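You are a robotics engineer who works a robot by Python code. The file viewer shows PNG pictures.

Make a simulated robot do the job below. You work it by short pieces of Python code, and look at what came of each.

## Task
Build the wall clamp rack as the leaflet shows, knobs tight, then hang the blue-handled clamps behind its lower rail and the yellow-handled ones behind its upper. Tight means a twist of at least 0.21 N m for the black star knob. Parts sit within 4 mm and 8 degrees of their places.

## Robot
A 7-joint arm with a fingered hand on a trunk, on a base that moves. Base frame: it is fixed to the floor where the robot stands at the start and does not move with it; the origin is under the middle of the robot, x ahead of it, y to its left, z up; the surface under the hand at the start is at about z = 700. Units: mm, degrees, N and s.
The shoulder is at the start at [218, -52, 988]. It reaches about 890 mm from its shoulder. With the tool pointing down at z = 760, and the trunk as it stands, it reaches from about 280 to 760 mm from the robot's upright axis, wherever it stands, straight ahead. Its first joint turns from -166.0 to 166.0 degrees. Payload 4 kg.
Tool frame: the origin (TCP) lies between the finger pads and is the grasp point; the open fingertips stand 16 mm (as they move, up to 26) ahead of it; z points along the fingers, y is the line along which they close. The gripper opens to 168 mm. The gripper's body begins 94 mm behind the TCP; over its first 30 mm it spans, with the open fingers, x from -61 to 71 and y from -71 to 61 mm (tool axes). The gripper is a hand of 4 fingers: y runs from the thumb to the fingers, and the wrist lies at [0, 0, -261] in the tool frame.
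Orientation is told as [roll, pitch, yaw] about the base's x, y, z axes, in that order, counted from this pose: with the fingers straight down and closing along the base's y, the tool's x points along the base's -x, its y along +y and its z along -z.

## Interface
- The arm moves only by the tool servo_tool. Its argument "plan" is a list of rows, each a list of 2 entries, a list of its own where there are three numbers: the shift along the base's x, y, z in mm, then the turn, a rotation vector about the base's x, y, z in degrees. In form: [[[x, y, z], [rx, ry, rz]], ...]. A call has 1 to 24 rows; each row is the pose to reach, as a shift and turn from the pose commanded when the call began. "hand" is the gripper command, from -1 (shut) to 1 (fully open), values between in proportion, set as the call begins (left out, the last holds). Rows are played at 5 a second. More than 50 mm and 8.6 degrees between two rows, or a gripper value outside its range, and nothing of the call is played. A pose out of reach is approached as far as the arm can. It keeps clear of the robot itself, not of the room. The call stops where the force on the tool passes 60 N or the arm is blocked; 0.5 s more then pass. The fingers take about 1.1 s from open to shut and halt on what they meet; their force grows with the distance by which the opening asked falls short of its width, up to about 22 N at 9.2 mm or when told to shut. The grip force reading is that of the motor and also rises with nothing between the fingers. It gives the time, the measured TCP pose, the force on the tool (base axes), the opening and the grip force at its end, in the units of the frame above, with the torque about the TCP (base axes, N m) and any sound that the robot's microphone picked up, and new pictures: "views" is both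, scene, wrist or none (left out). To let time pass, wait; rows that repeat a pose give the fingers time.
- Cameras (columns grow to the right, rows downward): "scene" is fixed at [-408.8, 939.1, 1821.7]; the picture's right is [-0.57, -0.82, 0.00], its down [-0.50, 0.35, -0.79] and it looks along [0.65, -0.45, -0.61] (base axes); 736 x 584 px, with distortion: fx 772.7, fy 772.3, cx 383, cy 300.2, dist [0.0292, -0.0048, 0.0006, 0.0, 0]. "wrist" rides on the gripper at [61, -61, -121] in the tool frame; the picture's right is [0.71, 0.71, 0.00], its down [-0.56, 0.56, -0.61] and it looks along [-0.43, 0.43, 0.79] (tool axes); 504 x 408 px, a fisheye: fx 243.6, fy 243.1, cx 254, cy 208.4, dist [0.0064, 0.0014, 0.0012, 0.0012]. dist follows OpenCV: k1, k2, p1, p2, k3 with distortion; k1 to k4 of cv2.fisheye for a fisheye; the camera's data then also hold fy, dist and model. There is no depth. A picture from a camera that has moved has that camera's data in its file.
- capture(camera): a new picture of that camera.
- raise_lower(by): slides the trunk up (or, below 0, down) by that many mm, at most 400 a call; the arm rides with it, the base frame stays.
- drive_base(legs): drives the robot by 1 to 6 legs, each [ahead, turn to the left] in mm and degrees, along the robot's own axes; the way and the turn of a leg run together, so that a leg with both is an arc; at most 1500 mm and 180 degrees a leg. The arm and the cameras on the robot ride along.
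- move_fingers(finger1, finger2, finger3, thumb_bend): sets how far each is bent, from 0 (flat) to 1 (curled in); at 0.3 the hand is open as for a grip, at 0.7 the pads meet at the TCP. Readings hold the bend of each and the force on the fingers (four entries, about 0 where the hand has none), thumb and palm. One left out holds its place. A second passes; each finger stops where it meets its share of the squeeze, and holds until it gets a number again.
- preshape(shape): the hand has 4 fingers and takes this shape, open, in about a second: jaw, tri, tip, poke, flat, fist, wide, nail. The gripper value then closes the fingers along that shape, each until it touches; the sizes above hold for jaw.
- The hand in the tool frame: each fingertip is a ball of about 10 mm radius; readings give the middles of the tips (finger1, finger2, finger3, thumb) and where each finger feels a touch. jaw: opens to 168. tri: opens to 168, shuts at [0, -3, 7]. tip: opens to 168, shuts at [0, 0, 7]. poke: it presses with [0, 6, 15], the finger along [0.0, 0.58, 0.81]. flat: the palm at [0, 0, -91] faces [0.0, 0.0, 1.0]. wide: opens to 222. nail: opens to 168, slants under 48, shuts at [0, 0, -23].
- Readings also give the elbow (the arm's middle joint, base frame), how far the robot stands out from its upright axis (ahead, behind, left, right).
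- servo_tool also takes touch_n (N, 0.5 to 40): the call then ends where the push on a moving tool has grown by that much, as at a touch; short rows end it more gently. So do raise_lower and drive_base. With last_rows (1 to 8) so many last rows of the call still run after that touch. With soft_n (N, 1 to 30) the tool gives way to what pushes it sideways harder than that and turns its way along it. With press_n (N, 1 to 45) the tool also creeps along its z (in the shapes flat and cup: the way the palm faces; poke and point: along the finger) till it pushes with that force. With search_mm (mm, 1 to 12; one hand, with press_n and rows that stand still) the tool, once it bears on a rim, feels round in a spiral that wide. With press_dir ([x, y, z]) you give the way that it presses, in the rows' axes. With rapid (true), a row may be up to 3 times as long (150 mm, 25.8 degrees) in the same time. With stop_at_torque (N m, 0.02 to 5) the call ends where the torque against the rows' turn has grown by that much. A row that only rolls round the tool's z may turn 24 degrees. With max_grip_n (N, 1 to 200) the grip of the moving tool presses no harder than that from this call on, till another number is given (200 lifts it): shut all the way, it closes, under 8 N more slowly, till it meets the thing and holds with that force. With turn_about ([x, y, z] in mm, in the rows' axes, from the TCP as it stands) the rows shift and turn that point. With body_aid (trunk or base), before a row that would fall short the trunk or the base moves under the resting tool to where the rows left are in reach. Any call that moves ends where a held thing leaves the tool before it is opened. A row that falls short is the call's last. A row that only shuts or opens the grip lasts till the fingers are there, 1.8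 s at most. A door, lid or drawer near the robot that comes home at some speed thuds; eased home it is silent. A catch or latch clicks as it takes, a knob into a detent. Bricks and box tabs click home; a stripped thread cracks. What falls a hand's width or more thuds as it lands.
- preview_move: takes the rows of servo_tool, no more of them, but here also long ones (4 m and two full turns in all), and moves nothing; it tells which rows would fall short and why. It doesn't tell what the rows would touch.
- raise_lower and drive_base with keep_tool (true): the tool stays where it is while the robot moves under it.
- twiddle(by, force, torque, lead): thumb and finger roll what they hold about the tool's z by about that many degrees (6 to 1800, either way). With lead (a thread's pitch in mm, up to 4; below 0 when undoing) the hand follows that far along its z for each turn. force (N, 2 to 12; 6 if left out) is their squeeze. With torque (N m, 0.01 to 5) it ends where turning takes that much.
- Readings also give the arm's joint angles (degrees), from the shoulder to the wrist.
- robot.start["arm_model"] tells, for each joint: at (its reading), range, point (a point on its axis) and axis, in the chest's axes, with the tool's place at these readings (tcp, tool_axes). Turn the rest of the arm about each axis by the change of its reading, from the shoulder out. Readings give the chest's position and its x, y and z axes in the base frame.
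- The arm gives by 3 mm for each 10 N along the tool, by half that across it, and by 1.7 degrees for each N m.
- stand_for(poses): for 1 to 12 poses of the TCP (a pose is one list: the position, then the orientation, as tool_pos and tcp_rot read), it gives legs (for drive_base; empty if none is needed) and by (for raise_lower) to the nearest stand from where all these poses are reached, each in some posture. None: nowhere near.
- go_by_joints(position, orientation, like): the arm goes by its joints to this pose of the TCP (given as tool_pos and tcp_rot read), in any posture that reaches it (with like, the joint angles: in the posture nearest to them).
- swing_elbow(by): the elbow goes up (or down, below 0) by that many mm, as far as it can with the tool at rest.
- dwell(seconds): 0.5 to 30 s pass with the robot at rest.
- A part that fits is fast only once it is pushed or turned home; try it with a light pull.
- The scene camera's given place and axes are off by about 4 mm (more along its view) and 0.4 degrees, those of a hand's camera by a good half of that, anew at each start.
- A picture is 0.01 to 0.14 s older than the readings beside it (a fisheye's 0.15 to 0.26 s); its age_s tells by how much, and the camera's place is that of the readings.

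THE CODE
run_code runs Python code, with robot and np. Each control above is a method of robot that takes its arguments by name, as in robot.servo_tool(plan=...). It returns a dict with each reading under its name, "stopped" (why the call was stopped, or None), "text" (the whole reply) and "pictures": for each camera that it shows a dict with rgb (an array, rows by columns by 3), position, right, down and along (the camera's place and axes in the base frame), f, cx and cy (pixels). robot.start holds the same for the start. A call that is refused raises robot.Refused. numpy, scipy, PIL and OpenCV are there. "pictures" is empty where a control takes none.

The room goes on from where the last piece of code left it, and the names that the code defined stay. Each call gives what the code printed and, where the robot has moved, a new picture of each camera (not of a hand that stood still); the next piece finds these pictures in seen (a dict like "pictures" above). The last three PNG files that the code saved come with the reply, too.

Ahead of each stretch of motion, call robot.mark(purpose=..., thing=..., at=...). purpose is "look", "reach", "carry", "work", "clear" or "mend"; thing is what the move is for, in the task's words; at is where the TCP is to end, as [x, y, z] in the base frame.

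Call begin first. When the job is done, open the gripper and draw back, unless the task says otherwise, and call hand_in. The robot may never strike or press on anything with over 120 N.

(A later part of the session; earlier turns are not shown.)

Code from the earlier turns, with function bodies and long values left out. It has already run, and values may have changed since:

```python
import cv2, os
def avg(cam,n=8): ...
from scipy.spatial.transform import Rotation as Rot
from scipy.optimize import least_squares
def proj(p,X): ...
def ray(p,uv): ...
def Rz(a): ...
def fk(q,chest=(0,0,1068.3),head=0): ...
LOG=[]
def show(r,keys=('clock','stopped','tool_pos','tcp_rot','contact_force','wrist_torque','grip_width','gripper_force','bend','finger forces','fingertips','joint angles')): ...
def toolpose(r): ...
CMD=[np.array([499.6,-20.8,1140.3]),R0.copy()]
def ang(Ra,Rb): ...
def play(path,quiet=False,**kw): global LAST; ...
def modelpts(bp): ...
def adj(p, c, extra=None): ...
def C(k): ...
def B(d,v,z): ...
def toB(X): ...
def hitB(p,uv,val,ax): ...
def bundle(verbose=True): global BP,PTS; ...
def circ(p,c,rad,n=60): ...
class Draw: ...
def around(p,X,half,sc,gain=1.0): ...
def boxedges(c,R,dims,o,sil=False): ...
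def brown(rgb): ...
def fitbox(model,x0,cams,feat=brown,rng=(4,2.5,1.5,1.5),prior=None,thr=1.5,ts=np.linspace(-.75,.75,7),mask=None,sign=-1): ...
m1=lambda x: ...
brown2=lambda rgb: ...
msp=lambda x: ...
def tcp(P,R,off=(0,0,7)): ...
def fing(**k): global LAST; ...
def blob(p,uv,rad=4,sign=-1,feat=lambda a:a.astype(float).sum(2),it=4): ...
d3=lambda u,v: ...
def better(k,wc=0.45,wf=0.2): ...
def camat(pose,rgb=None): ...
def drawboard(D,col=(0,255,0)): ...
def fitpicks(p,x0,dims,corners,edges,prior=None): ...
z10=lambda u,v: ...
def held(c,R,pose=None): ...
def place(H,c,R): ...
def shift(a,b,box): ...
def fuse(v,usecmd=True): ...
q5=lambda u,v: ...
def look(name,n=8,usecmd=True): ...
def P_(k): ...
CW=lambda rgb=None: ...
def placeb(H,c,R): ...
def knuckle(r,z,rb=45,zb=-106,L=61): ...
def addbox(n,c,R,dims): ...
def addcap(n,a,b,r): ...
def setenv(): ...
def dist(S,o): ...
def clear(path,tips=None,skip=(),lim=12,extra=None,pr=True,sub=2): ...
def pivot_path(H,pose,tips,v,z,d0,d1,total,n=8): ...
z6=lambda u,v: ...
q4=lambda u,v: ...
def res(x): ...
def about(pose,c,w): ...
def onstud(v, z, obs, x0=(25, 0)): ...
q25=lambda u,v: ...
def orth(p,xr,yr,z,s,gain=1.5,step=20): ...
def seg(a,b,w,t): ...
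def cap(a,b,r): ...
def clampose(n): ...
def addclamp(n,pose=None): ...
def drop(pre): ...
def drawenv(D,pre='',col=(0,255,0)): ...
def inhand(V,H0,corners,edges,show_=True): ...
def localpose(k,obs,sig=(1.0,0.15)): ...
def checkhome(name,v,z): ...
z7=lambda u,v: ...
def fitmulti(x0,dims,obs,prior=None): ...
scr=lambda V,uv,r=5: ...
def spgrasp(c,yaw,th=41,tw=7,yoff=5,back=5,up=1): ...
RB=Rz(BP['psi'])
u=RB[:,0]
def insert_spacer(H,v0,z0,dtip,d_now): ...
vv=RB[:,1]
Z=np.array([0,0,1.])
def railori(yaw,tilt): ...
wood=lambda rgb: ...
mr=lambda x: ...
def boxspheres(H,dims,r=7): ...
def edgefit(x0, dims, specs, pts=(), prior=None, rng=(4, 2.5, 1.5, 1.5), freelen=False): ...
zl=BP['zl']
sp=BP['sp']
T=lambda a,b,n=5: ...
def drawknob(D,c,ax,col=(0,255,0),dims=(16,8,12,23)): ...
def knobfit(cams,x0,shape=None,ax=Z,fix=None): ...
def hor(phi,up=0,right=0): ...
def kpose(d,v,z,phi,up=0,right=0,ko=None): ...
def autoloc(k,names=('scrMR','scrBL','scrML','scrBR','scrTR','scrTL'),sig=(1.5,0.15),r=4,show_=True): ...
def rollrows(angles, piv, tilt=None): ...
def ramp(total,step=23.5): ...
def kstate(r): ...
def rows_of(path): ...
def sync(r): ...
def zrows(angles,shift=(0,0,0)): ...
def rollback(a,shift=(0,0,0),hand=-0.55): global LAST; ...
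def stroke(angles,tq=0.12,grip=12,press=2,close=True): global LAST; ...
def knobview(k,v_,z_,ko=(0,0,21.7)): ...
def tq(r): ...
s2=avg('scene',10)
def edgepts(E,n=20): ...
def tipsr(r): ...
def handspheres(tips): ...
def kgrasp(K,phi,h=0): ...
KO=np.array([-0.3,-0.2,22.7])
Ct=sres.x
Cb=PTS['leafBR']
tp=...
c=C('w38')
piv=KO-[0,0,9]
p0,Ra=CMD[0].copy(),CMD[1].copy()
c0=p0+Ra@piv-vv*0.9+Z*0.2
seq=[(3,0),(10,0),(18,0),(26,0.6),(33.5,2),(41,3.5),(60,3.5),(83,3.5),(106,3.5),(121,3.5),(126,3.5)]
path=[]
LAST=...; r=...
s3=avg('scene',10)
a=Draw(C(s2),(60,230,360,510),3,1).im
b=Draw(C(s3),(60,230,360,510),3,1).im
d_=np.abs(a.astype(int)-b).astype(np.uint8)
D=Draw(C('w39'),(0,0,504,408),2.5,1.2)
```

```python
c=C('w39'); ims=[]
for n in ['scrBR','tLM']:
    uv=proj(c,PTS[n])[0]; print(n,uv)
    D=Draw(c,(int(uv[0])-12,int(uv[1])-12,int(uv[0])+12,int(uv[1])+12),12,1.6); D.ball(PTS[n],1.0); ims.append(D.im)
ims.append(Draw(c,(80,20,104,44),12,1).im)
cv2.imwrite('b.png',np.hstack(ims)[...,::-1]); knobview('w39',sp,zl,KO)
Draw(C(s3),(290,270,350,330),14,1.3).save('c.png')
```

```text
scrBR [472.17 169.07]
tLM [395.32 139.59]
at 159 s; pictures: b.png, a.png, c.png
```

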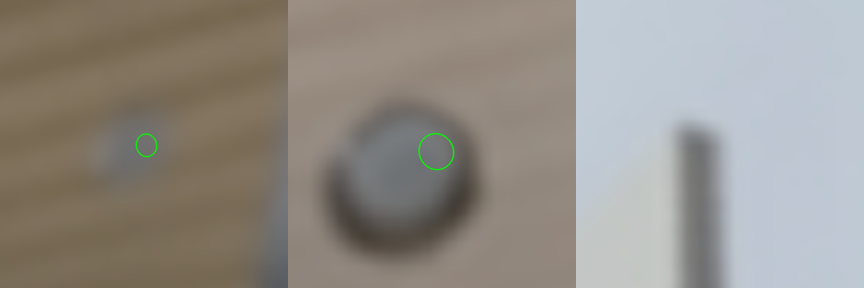

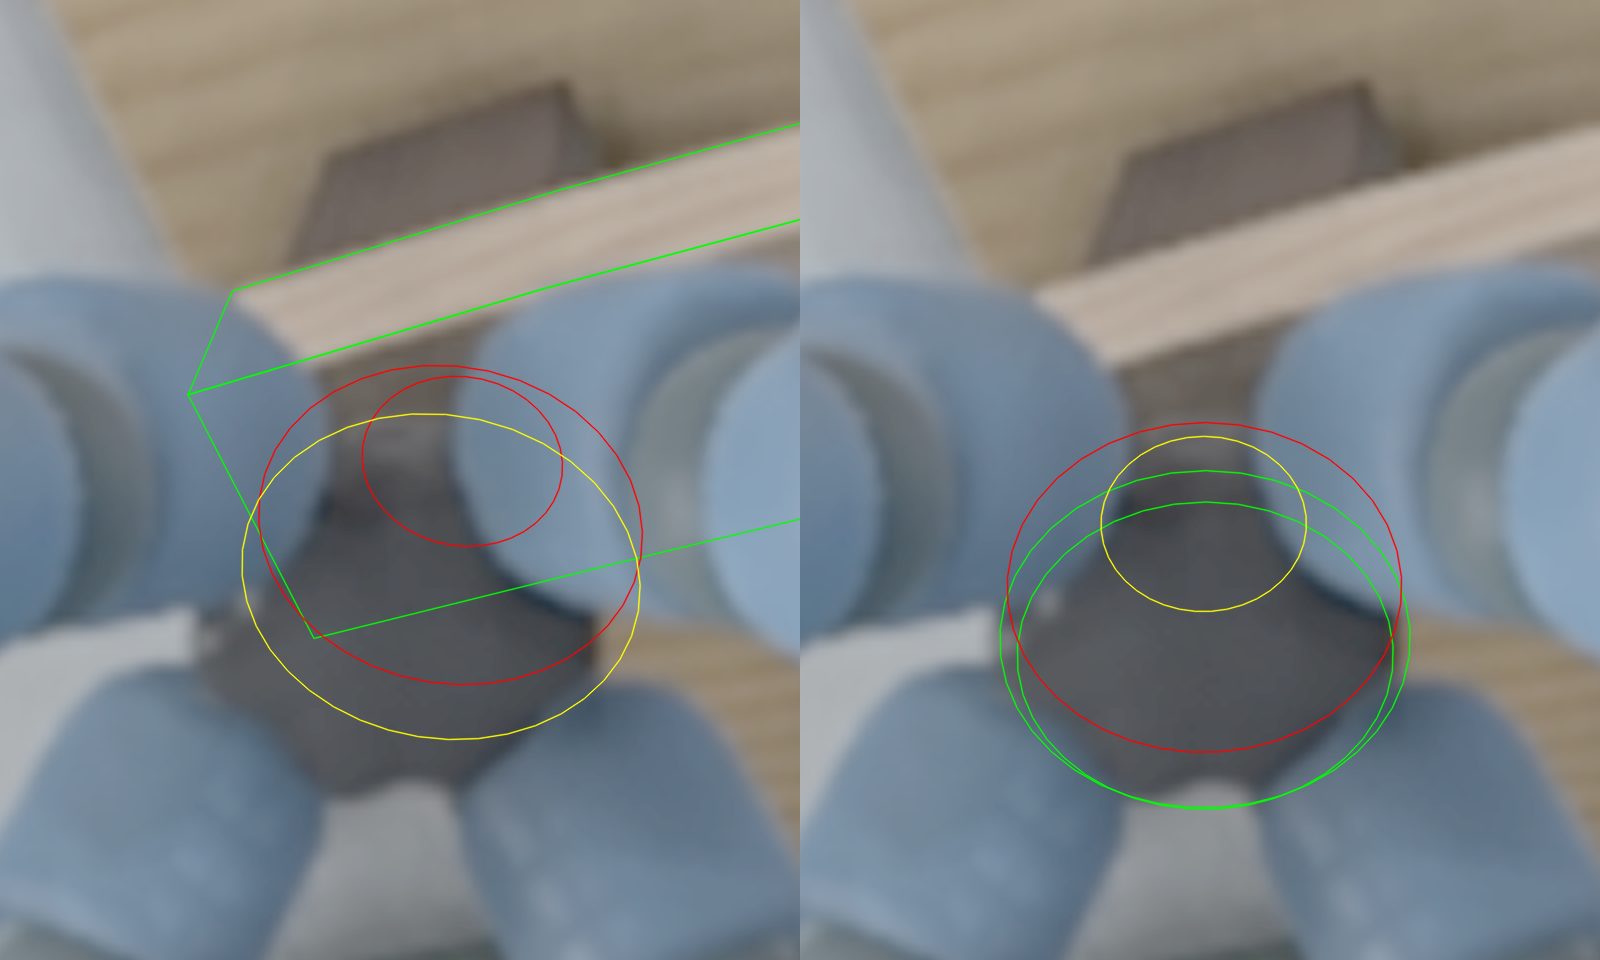

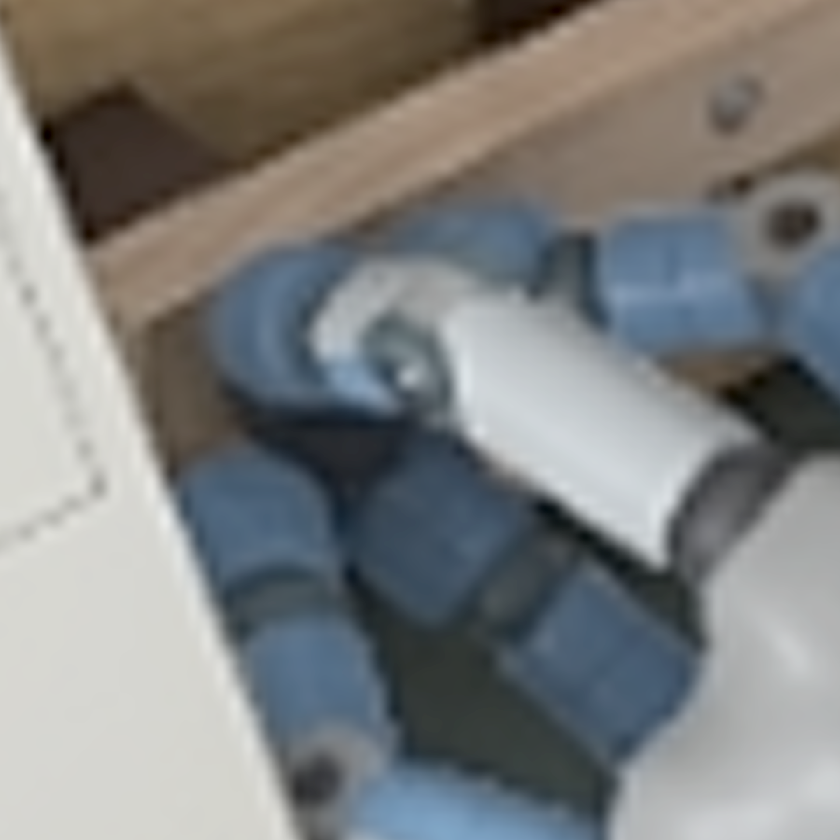

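```python
tp=localpose('w39',{'scrBR':(460+133/12,157+150/12),'tLM':(383+(404-288)/12,127+168/12)},sig=(2.5,0.25))
KO2=np.array([-0.2,-0.9,22.7])
print('mouth',toB(tp[0]+tp[1]@KO2),'star',toB(tp[0]+tp[1]@(KO2-[0,0,16])), 'real-read',RB.T@(tp[0]-toolpose(LAST)[0]))
c=C('w39'); D=Draw(c,(205,115,305,235),8,2.4); D.box3(B(42,0,zl),RB,[20,230,28]); 
for d_ in (59.5,): D.ring(B(d_,sp,zl),u,8.8,(255,0,0)); D.ring(B(d_+11,sp,zl),u,16,(255,0,0)); D.ring(B(d_+18.5,sp,zl),u,16,(255,255,0))
D.save('a.png')
ob_={'w39':(80+(680-576)/12,20+125/12)}
Draw(C(s3),(270,238,294,262),14,1).save('b.png')
```

```text
local [ 0.68 -2.13  0.49  0.11  0.04 -0.02] [-0.32  0.32  0.25 -0.27]
mouth [ 58.16  97.75 821.86] star [ 74.01  95.55 821.86] real-read [ 0.17 -2.87 -0.09]
at 159 s; pictures: a.png, b.png
```

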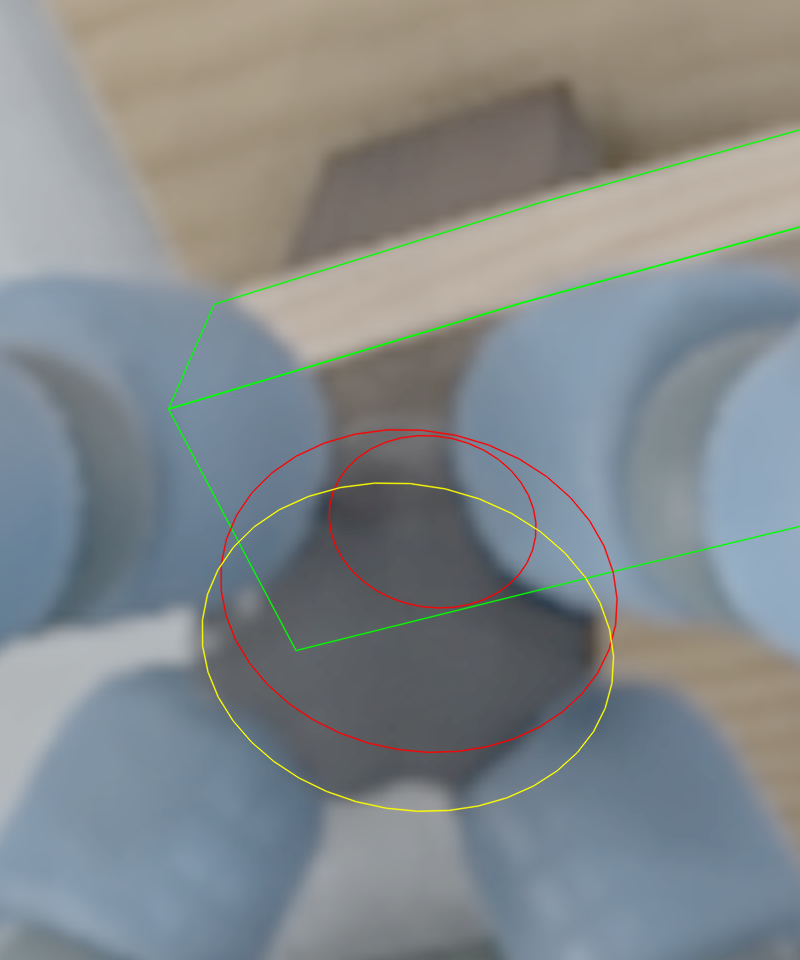

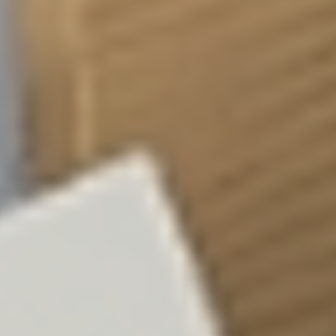

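```python
s_=-u*1.3+np.array([0,.5,.4])
r=robot.servo_tool(plan=[[list(map(float,s_)),[0,0,0]]]*3); LAST=r; show(r); kstate(r); sync(r)
ob_={'s':(270+145/14,238+148/14),'w39':(80+(680-576)/12,20+125/12)}
sres=least_squares(lambda x:np.concatenate([proj(C(k),x)[0]-uv for k,uv in ob_.items()]),Ct); print('leaflet corner',toB(sres.x),sres.fun,'was',toB(Ct))
```

```text
clock=159.8; stopped=None; tool_pos=[725.5, 319.4, 820.2]; tcp_rot=[-90.0, 23.5, 104.3]; contact_force=[0.2, 0.7, 1.2]; wrist_torque=[-0.01, -0.09, 0.03]; grip_width=24.4; gripper_force=11.9; bend=[0.64, 0.64, 0.65, 0.64]; finger forces=[12.9, 10.0, 11.6, 0.0, 10.3, 0.0]; fingertips=[[20.1, -0.1, 6.2], [-0.5, 21.5, 6.4], [-20.1, 0.0, 6.6], [0.2, -20.0, 5.4]]; joint angles=[-79.8, 67.0, 79.7, 80.7, -4.5, -70.2, 152.2]
mouth [ 61.86  97.49 820.26] allow [20.0, -360.0] sound None mean [0.51, 1.21, 1.87]
leaflet corner [ 57.15 154.98 967.4 ] [ 0.06 -0.14 -0.    0.05] was [ 53.51 151.67 966.62]
at 160 s; pictures: scene, wrist
```

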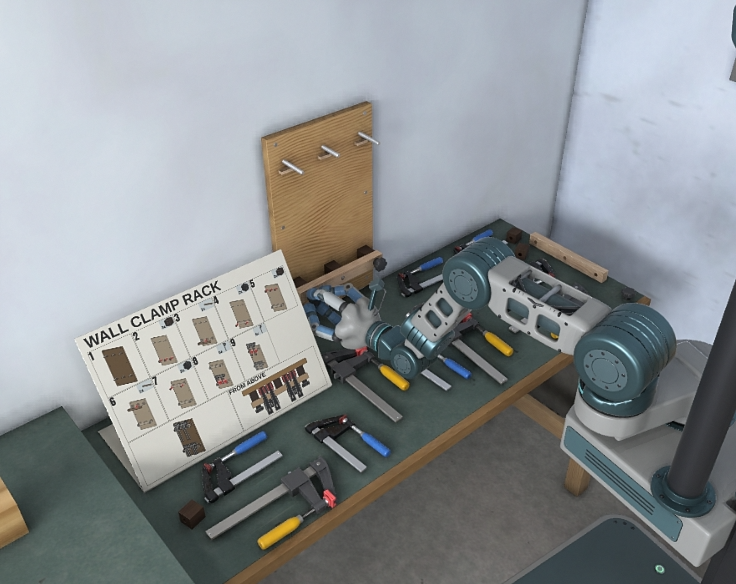

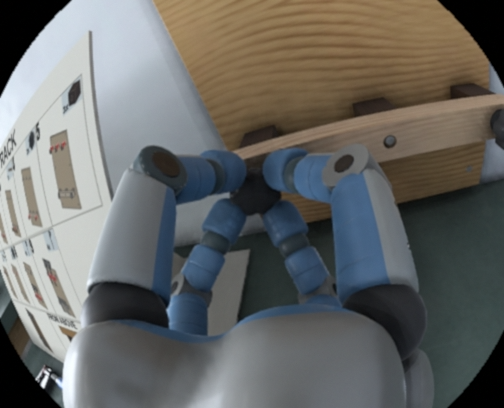

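```python
def decomp(R):
    z=RB.T@R[:,2]; right=np.degrees(np.arctan2(z[1],z[0])); up=-np.degrees(np.arcsin(z[2])); w=Rot.from_matrix(hor(0,up,right).T@R).as_rotvec(); return np.degrees(w[2]),up,right
def seqpath(seq,piv,shift=np.zeros(3)):
    c0=CMD[0]+CMD[1]@piv+shift
    return [(c0-hor(*s_)@piv,hor(*s_)) for s_ in seq]
def play2(path,**kw):
    global LAST
    r=robot.servo_tool(plan=rows_of(path),**kw); LAST=r; LOG.append(r); sync(r)
    if not r['stopped'] and ang(CMD[1],path[-1][1])<2: CMD[1]=path[-1][1].copy()
    print(r['clock'],r['stopped'],'F',RB.T@np.array(r['contact_force']),'tq',round(tq(r),3),'tcp',toB(np.array(r['tool_pos'])),'fk',toB(fk(np.array(r['joint angles']),r['chest position'])[0]),np.round(decomp(CMD[1]),1),r['joint angles'],r['finger forces'],r.get('sound')); return r
ph,up_,rt=decomp(CMD[1]); ph%=360; print(ph,up_,rt)
piv=np.array([-0.2,-0.7,20.])
robot.mark(purpose='mend',thing='find the thread of the black star knob on lower left stud',at=list(map(float,CMD[0])))
seq=[(ph-6,4.5,7.5)]+[(ph-6-23.4*i,4.5,7.5) for i in range(1,10)]
r=play2(seqpath(seq,piv),press_n=2)
ph2=seq[-1][0]
if not r['stopped']:
    seq=[(ph2+a,4.5,7.5) for a in ramp(-140-ph2)]
    r=play2(seqpath(seq,piv),press_n=2)
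```

```text
246.5 8.74652537402467e-15 7.783275927873364
162.3 None F [-0.81 -1.82 -2.4 ] tq -0.646 tcp [ 80.64  96.16 820.4 ] fk [ 80.11  95.84 820.1 ] [29.9  4.5  7.5] [-48.6, 13.7, 79.1, 94.4, 62.7, -66.7, 2.9] [13.2, 10.3, 15.8, 0.1, 14.7, 0.0] None
164.6 None F [-2.    1.03  2.5 ] tq -0.406 tcp [ 79.82  97.98 822.5 ] fk [ 79.16  96.51 821.44] [-140.     4.5    7.5] [-28.0, -18.9, 81.3, 94.1, 74.9, -55.4, -154.4] [13.8, 10.0, 12.5, 0.1, 11.0, 0.0] None
at 165 s; pictures: scene, wrist
```

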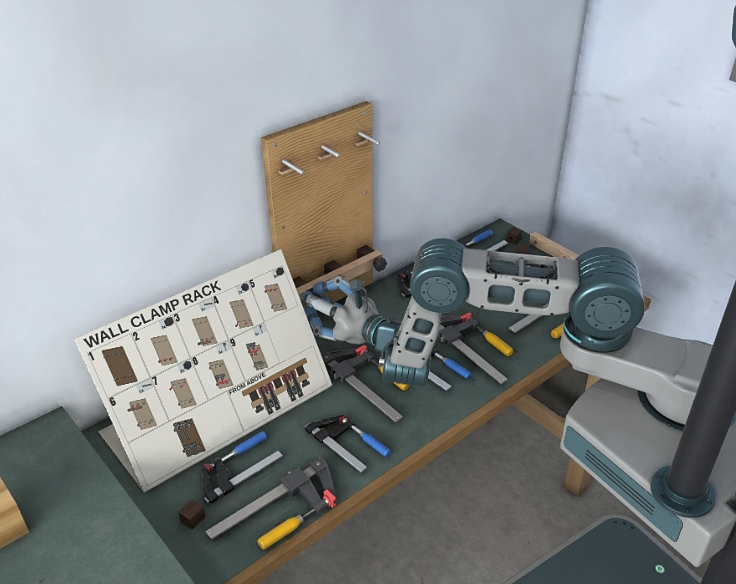

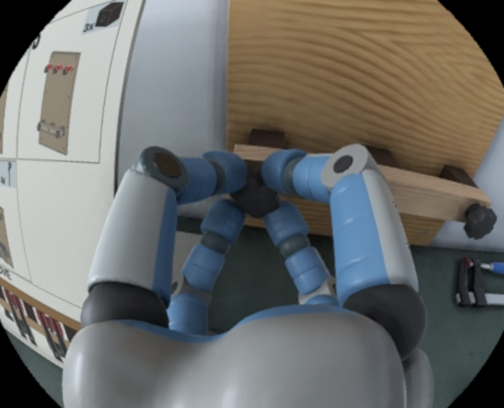

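```python
print(LOG[-2]['text']); print(LAST['text'])
p=look('w40',12,usecmd=False); knobview('w40',sp,zl,KO)
s4=avg('scene',10); a=Draw(C(s3),(60,230,520,510),2.5,1).im; b=Draw(C(s4),(60,230,520,510),2.5,1).im
cv2.imwrite('b.png',np.abs(a.astype(int)-b).astype(np.uint8)[...,::-1])
```

```text
clock: 162.3
tool_pos: [728.9, 321.9, 820.4]
tcp_rot: [81.6, -59.1, -68.5]
contact_force: [-0.6, -1.9, -2.4]
wrist_torque: [0.63, 0.1, -0.16]
grip_width: 24.9
gripper_force: 11.8
shape: jaw
bend: [0.64, 0.64, 0.65, 0.64]
finger forces: [13.2, 10.3, 15.8, 0.1, 14.7, 0.0]
fingertips: [[22.1, 0.4, 7.5], [-0.5, 21.5, 6.4], [-20.7, 0.0, 6.6], [0.0, -21.6, 6.7]]
touch: [[14.5, -1.3, 5.5], [0.4, 15.6, 4.7], [-14.6, 1.0, 7.7], [-1.5, -14.1, 7.0]]
joint angles: [-48.6, 13.7, 79.1, 94.4, 62.7, -66.7, 2.9]
elbow: [387.3, 276.4, 1083.3]
joints allow a turn about the tool's z of: [230.0, -180.0]
trunk travel left (down, up): [-550.0, 40.0]
robot x, y, heading: [-2.3, -3.0, 0.2]
stands out: [754.0, 255.0, 380.0, 267.0]
chest position: [0.6, 0.0, 1065.7]
chest axes: [[1.0, -0.0003, -0.0001], [0.0003, 1.0, -0.0001], [0.0001, 0.0001, 1.0]]
clock: 164.6
tool_pos: [729.5, 323.8, 822.5]
tcp_rot: [-82.9, 49.1, 109.0]
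contact_force: [-2.1, 0.8, 2.5]
wrist_torque: [0.41, 0.01, -0.09]
grip_width: 24.0
gripper_force: 12.0
shape: jaw
bend: [0.65, 0.64, 0.64, 0.65]
finger forces: [13.8, 10.0, 12.5, 0.1, 11.0, 0.0]
fingertips: [[21.2, -0.2, 5.9], [-0.3, 23.2, 6.0], [-22.2, 0.3, 6.2], [0.1, -19.9, 6.3]]
touch: [[14.0, -0.3, 6.7], [0.4, 16.2, 6.4], [-15.1, 0.2, 6.4], [0.3, -13.4, 5.6]]
joint angles: [-28.0, -18.9, 81.3, 94.1, 74.9, -55.4, -154.4]
elbow: [386.5, 269.2, 1068.9]
joints allow a turn about the tool's z of: [360.0, -10.0]
trunk travel left (down, up): [-550.0, 40.0]
robot x, y, heading: [-2.3, -3.0, 0.2]
stands out: [754.0, 255.0, 374.0, 267.0]
chest position: [0.2, 0.1, 1065.7]
chest axes: [[1.0, 0.0004, 0.0003], [-0.0004, 1.0, -0.0002], [-0.0003, 0.0002, 1.0]]
at 165 s; pictures: a.png, b.png
```

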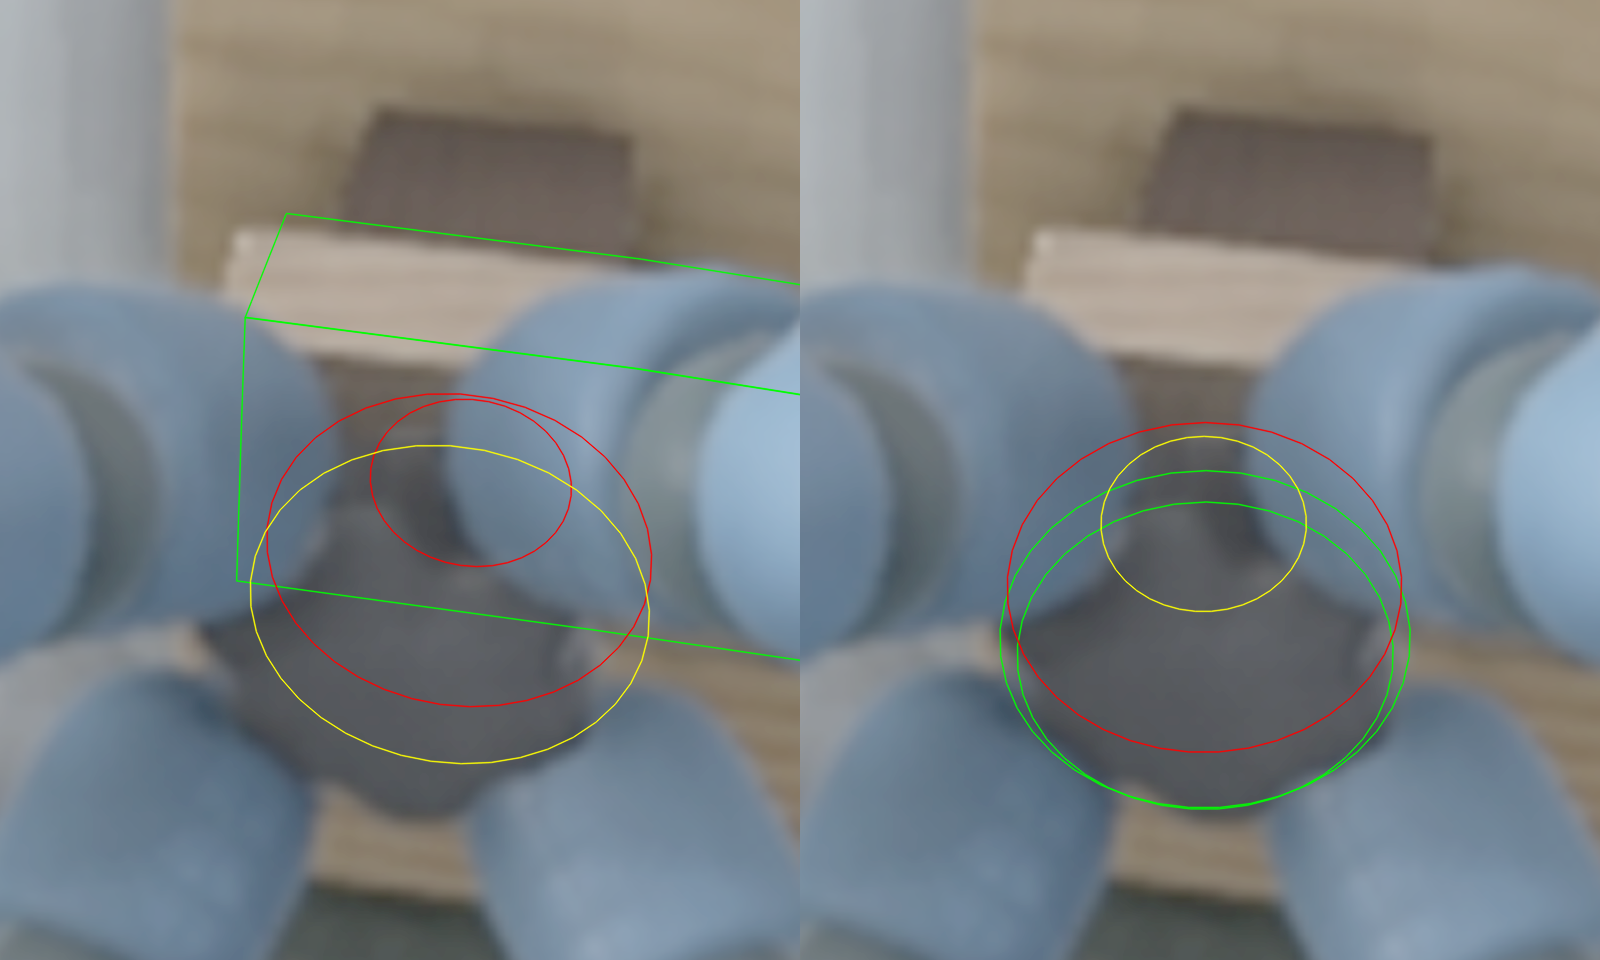

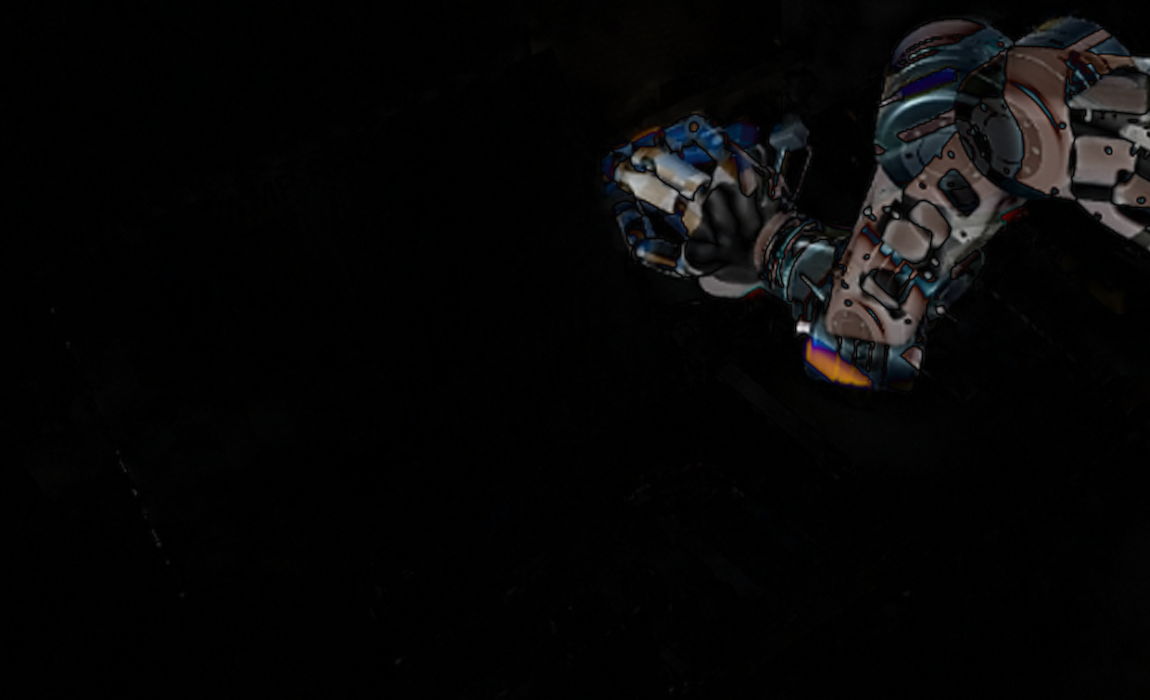

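```python
piv=np.array([0,0,6.5])
robot.mark(purpose='work',thing='screw black star knob onto lower left stud',at=list(map(float,CMD[0])))
r=play2(seqpath([(-140+a,4.5,7.5) for a in(5,12,18)],piv),press_n=3)
if abs(tq(r))<0.15:
    r=play2(seqpath([(-122+a,4.5,7.5) for a in ramp(370,22)],piv),press_n=3,stop_at_torque=0.15)
```

```text
165.7 None F [-2.34  0.67  4.9 ] tq 0.039 tcp [ 79.57  97.55 822.6 ] fk [ 80.49  97.88 821.47] [-122.     4.5    7.5] [-28.3, -18.4, 81.3, 94.1, 74.8, -56.0, -137.3] [14.2, 9.6, 12.9, 0.0, 11.8, 0.0] None
169.8 None F [-2.66 -0.4  -0.1 ] tq 0.028 tcp [ 78.59  97.33 822.7 ] fk [ 78.39  95.79 821.4 ] [-112.     4.5    7.5] [-72.4, 55.2, 74.1, 88.3, 9.1, -67.7, 167.2] [15.0, 9.9, 11.9, 0.0, 10.8, 0.0] None
at 170 s; pictures: scene, wrist
```

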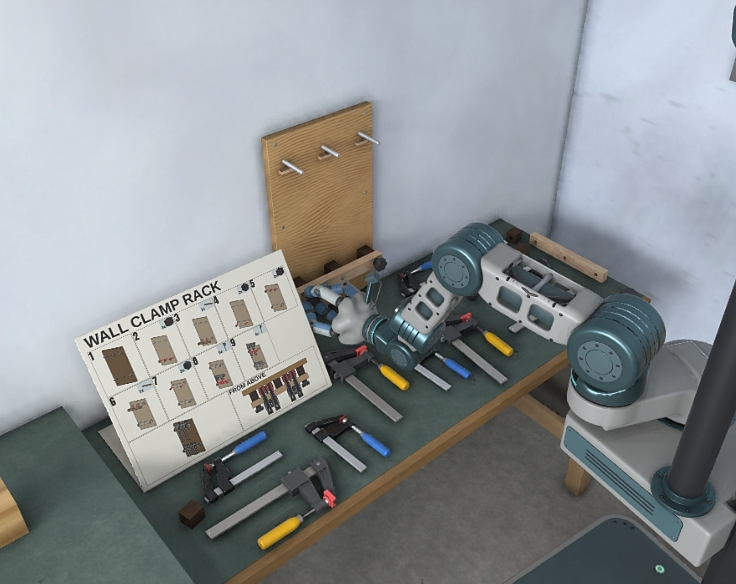

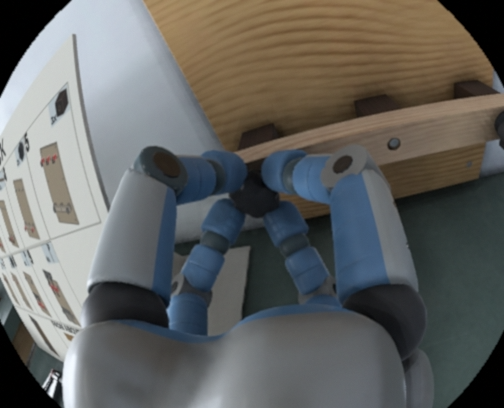

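```python
s_=-u*2.6
r=robot.servo_tool(plan=[[list(map(float,s_)),[0,0,0]]]*3); LAST=r; show(r); print(RB.T@np.array(r['mean force']),toB(fk(np.array(r['joint angles']),r['chest position'])[0])); Rk=CMD[1].copy(); sync(r); CMD[1]=Rk
p=look('w41',12,usecmd=False); c=C('w41'); ims=[]
for n in ['scrBR','tLM']:
    uv=proj(c,PTS[n])[0]; print(n,uv)
    D=Draw(c,(int(uv[0])-12,int(uv[1])-12,int(uv[0])+12,int(uv[1])+12),12,1.6); D.ball(PTS[n],1.0); ims.append(D.im)
cv2.imwrite('b.png',np.hstack(ims)[...,::-1]); knobview('w41',sp,zl,KO)
```

```text
clock=170.9; stopped=None; tool_pos=[730.4, 323.3, 822.5]; tcp_rot=[-85.0, 21.7, 105.7]; contact_force=[3.1, 3.1, 2.6]; wrist_torque=[0.01, -0.14, -0.09]; grip_width=23.7; gripper_force=11.9; bend=[0.65, 0.64, 0.64, 0.65]; finger forces=[12.8, 9.3, 11.7, 0.0, 10.7, 0.1]; fingertips=[[20.8, 0.0, 6.4], [0.1, 21.3, 6.0], [-21.9, -0.3, 7.2], [0.1, -19.9, 6.3]]; joint angles=[-72.5, 55.2, 74.0, 88.5, 9.2, -67.7, 167.1]
[3.1  2.05 2.08] [ 78.05  98.08 822.34]
scrBR [470.49 158.79]
tLM [395.58 136.67]
at 171 s; pictures: scene, wrist, b.png, a.png
```

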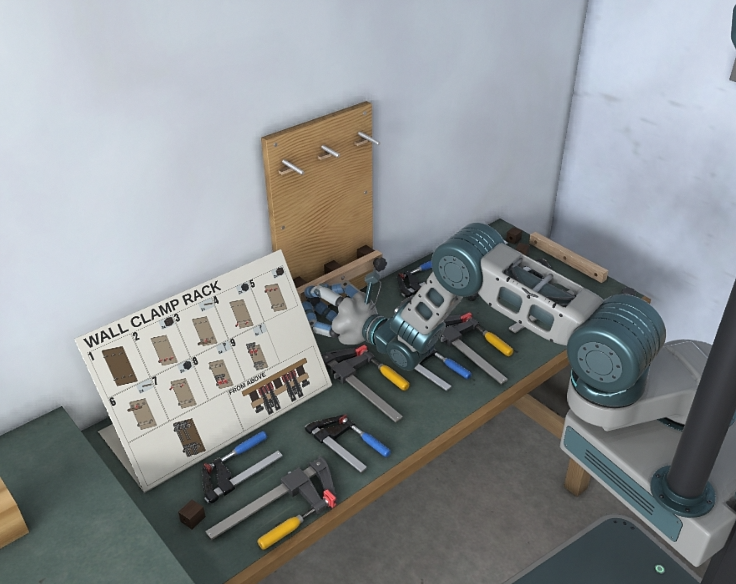

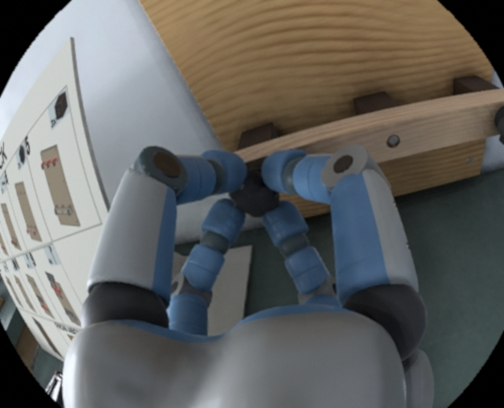

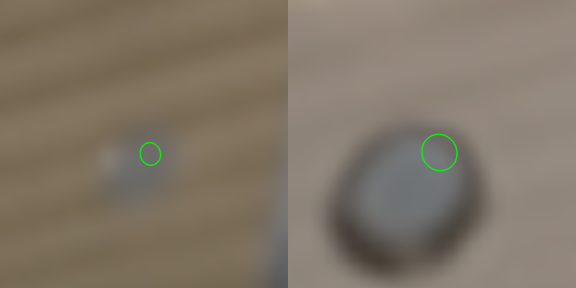

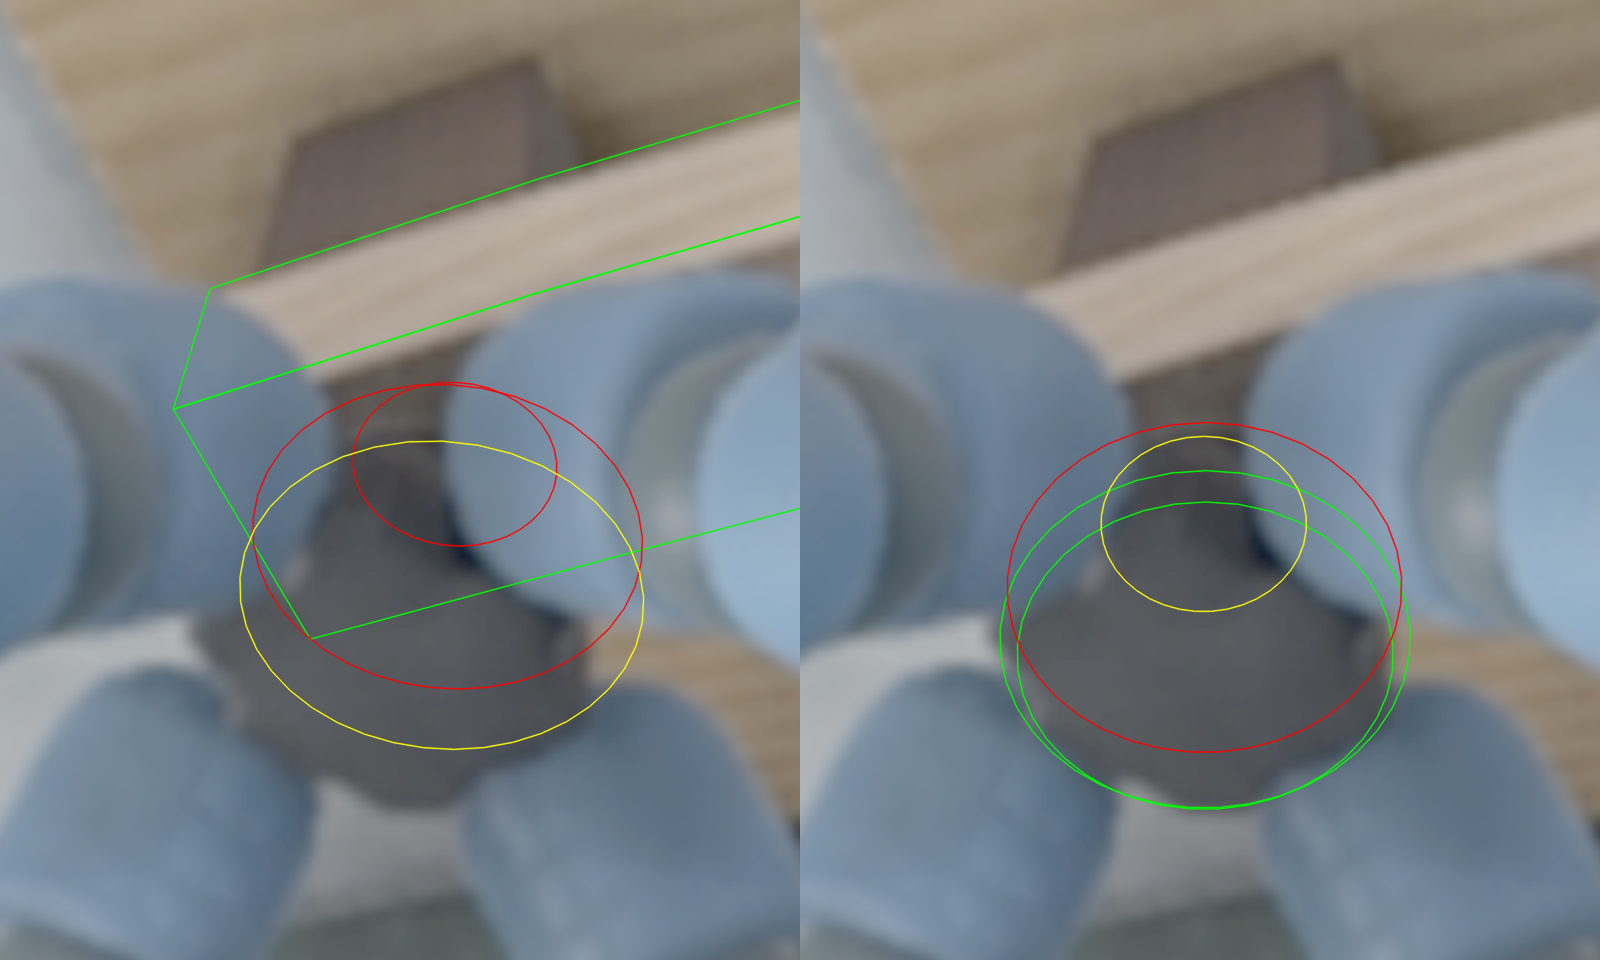

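```python
def cycle(a0,a1,closed,opened,step=23.5,back=2.0,tqs=0.12,shift=np.zeros(3),grip=12,fwd=None):
    ph=decomp(CMD[1])[0]; ph+=360*round((a0-ph)/360)
    if opened!=closed:
        play2(seqpath([(ph,*opened)],piv,shift-u*back),hand=-0.58)
        r=play2(seqpath([(ph+a,*opened) for a in ramp(a1-ph)],piv))
        play2(seqpath([(a1,*closed)],piv,u*back),hand=-1,max_grip_n=grip)
    else:
        r=play2(seqpath([(ph+a,*opened) for a in [0]+ramp(a1-ph)],piv,shift),hand=-0.56)
    angs=ramp(a0-a1,step) if fwd is None else fwd
    return play2(seqpath([(a1+a,*closed) for a in [0]+list(angs)],piv),hand=-1,max_grip_n=grip,press_n=2,stop_at_torque=tqs)
r=cycle(246,-139,(4.5,7.5),(5.5,11.5),shift=u*0.9+vv*.3)
if not r['stopped'] and toB(np.array(r['tool_pos']))[0]>75.5: r=cycle(246,-139,(4.5,7.5),(5.5,11.5),shift=-u*.6)
```

```text
172.3 None F [0.51 0.04 0.2 ] tq -0.017 tcp [ 81.58  94.96 819.9 ] fk [ 80.78  98.23 820.38] [-112.     5.5   11.5] [-58.7, 44.0, 70.7, 98.2, -10.3, -72.9, 147.9] [0.1, 0.0, 0.0, 0.1, 0.1, 0.1] None
177.1 None F [0.23 0.28 0.2 ] tq 0.016 tcp [ 80.75  96.07 819.8 ] fk [ 79.89  96.41 820.81] [-139.     5.5   11.5] [-22.4, -24.0, 79.6, 96.9, 72.2, -59.9, -156.1] [0.0, 0.0, 0.0, 0.0, 0.0, 0.0] None
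177.9 None F [-0.69 -0.73  0.2 ] tq 0.045 tcp [ 79.56  95.03 819.7 ] fk [ 78.88  96.52 820.56] [-139.     4.5    7.5] [-25.0, -23.2, 81.7, 93.5, 75.1, -54.1, -153.9] [9.2, 7.6, 9.1, 0.0, 9.5, 0.0] None
182.2 stopped in row 19: the torque grew by the amount asked; the commanded pose is now the measured one F [-2.65  4.13 10.  ] tq 0.637 tcp [ 71.84  84.18 819.1 ] fk [ 71.28  80.14 817.77] [-134.3    4.1    4.9] [40.2, -98.1, 102.1, 28.2, 52.1, -22.6, 166.5] [18.7, 2.9, 20.9, 0.0, 16.5, 0.1] None
at 182 s; pictures: scene, wrist
```

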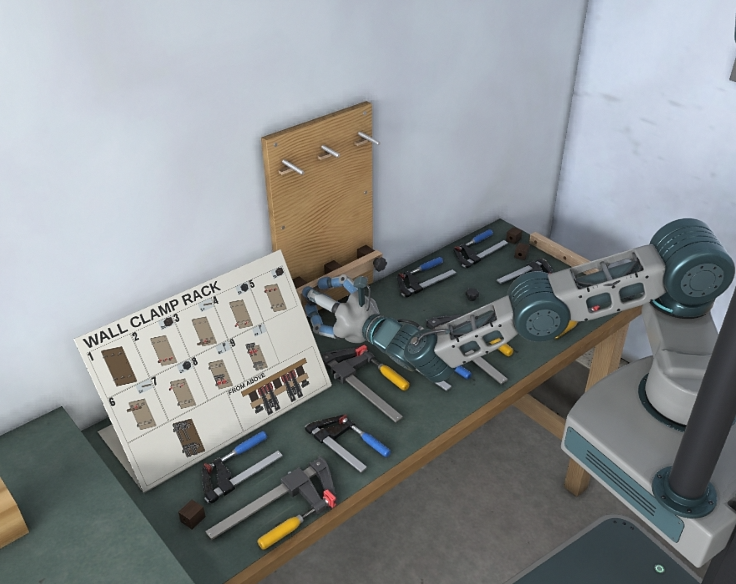

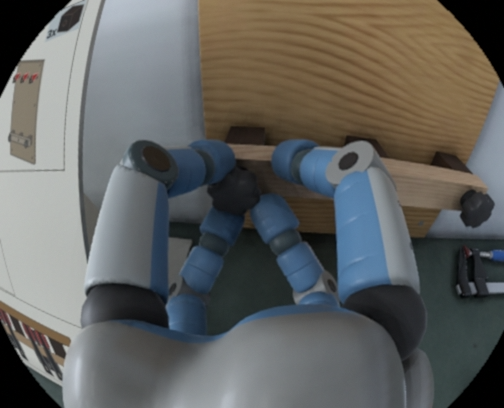

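```python
print(LAST['text'])
p=look('w42',12,usecmd=False); c=C('w42'); D=Draw(c,(150,90,370,300),5,1.8); D.box3(B(42,0,zl),RB,[20,230,28]); D.ring(B(72,sp,zl),u,16,(255,0,0)); D.save('a.png')
s5=avg('scene',10); a=Draw(C(s4),(60,200,660,510),2,1).im; b=Draw(C(s5),(60,200,660,510),2,1).im
cv2.imwrite('b.png',np.abs(a.astype(int)-b).astype(np.uint8)[...,::-1])
```

```text
clock: 182.2
tool_pos: [739.0, 311.0, 819.1]
tcp_rot: [-84.3, 44.2, 105.4]
contact_force: [-3.1, 3.8, 10.0]
wrist_torque: [-0.56, -0.43, 0.07]
grip_width: 27.0
gripper_force: 11.9
shape: jaw
bend: [0.61, 0.71, 0.62, 0.63]
finger forces: [18.7, 2.9, 20.9, 0.0, 16.5, 0.1]
fingertips: [[28.0, 0.6, 9.3], [-0.5, 10.7, 0.6], [-25.0, 0.3, 7.7], [0.1, -26.4, 7.6]]
touch: [[28.3, 4.5, 19.7], [-3.1, 4.3, 0.6], [-18.4, -3.4, 7.0], [-1.2, -23.6, 7.2]]
joint angles: [40.2, -98.1, 102.1, 28.2, 52.1, -22.6, 166.5]
elbow: [319.5, 104.9, 972.6]
joints allow a turn about the tool's z of: [10.0, -360.0]
trunk travel left (down, up): [-551.0, 39.0]
robot x, y, heading: [-2.5, -3.0, 0.5]
stands out: [768.0, 255.0, 361.0, 267.0]
chest position: [-1.1, -0.8, 1066.1]
chest axes: [[1.0, 0.0047, 0.0012], [-0.0047, 1.0, 0.0006], [-0.0012, -0.0006, 1.0]]
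stopped in row 19: the torque grew by the amount asked; the commanded pose is now the measured one
at 182 s; pictures: a.png, b.png
```

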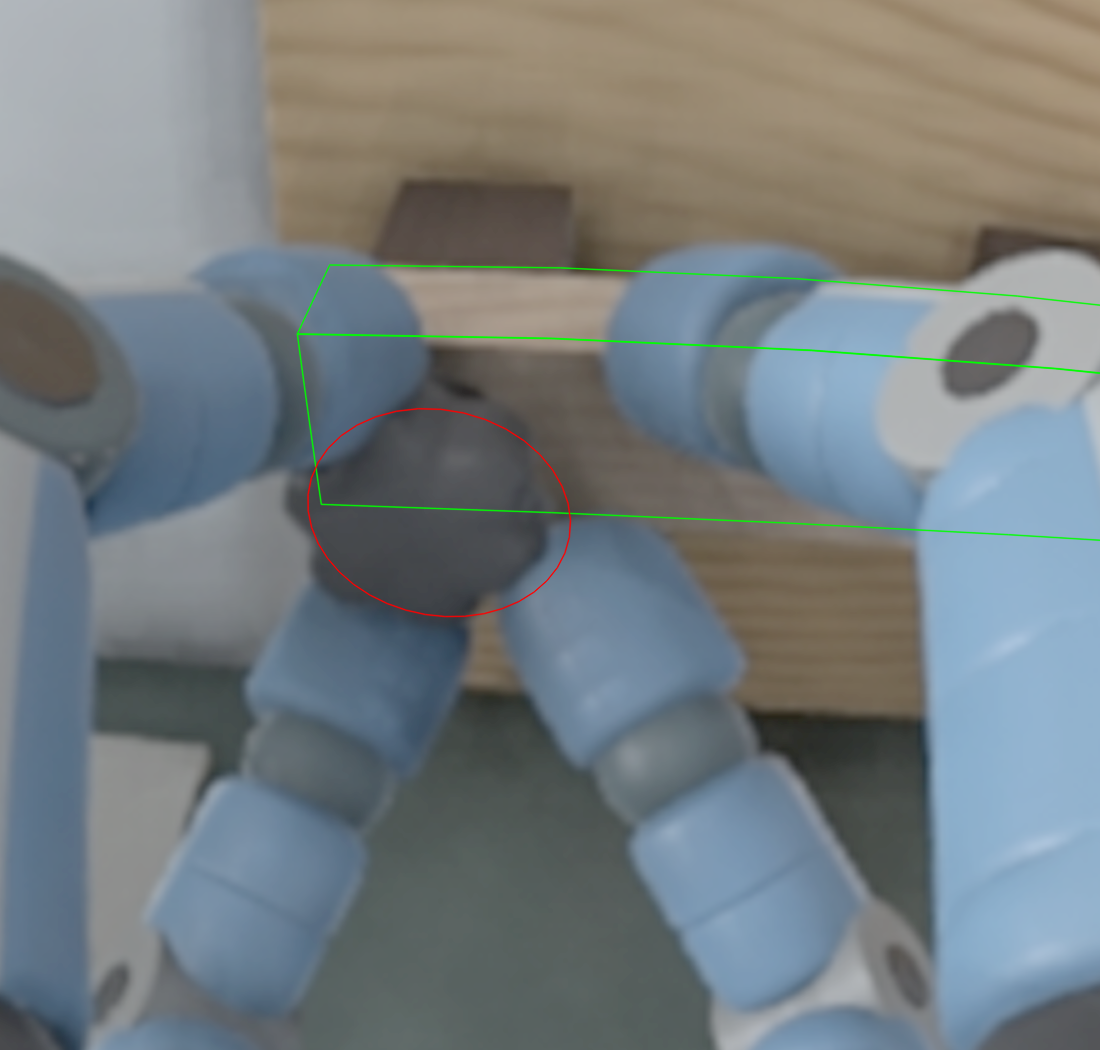

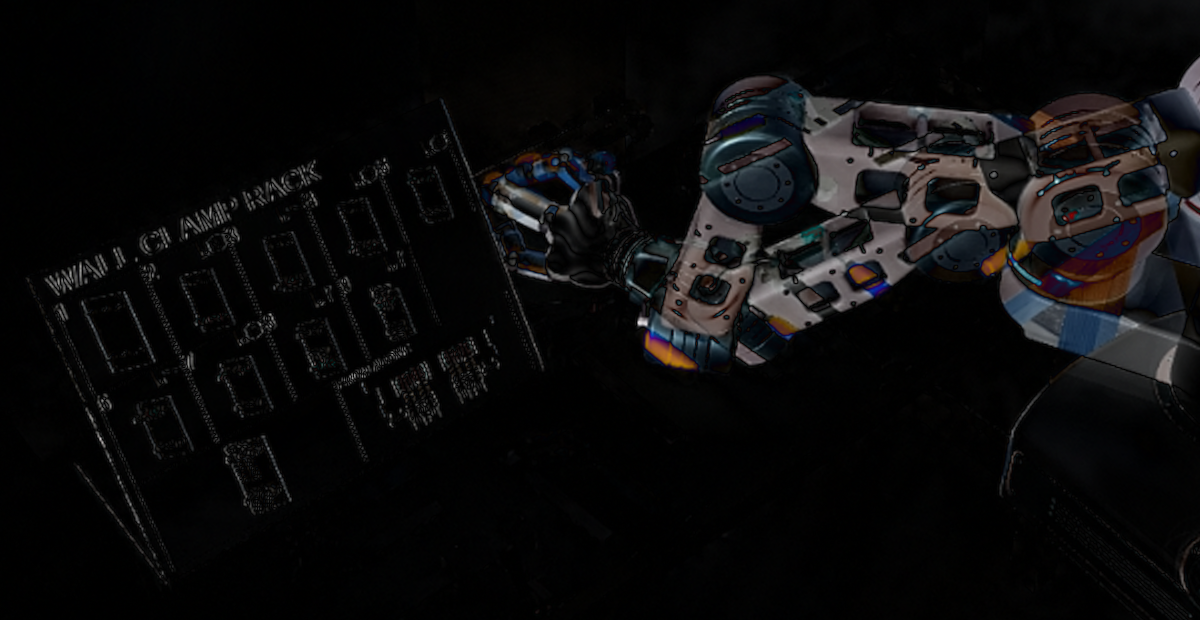

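```python
robot.mark(purpose='mend',thing='centre the hand on the black star knob again',at=list(map(float,B(79,96,821))))
c1=B(73.5,97,820.5)
path=[(CMD[0]-u*2.5+vv*2,CMD[1].copy()),tcp(B(72.5,93,820),hor(221,5,9),piv),tcp(c1,hor(214,5.5,11.5),piv)]
r=play2(path+[path[-1]],hand=-0.52)
p=look('w43',8,usecmd=False); knobview('w43',sp,zl,np.array([0,0,25.7]))
print(robot.preview_move(plan=rows_of(seqpath([(214+a,5.5,11.5) for a in ramp(-320)],piv)))['text'][:200])
```

```text
183.5 None F [-0.66  0.38 -0.7 ] tq -0.022 tcp [ 79.09  92.96 816.  ] fk [ 77.37  88.3  815.91] [-146.     5.5   11.5] [47.6, -103.0, 96.6, 36.4, 43.8, -26.5, 152.9] [0.0, 0.1, 0.1, 0.1, 0.1, 0.1] None
every row is in reach
fingertips at the last pose, as now bent (base frame): [[747.0, 293.0, 823.0], [735.0, 313.0, 787.0], [727.0, 349.0, 807.0], [737.0, 330.0, 843.0]]
at 184 s; pictures: scene, wrist, a.png
```

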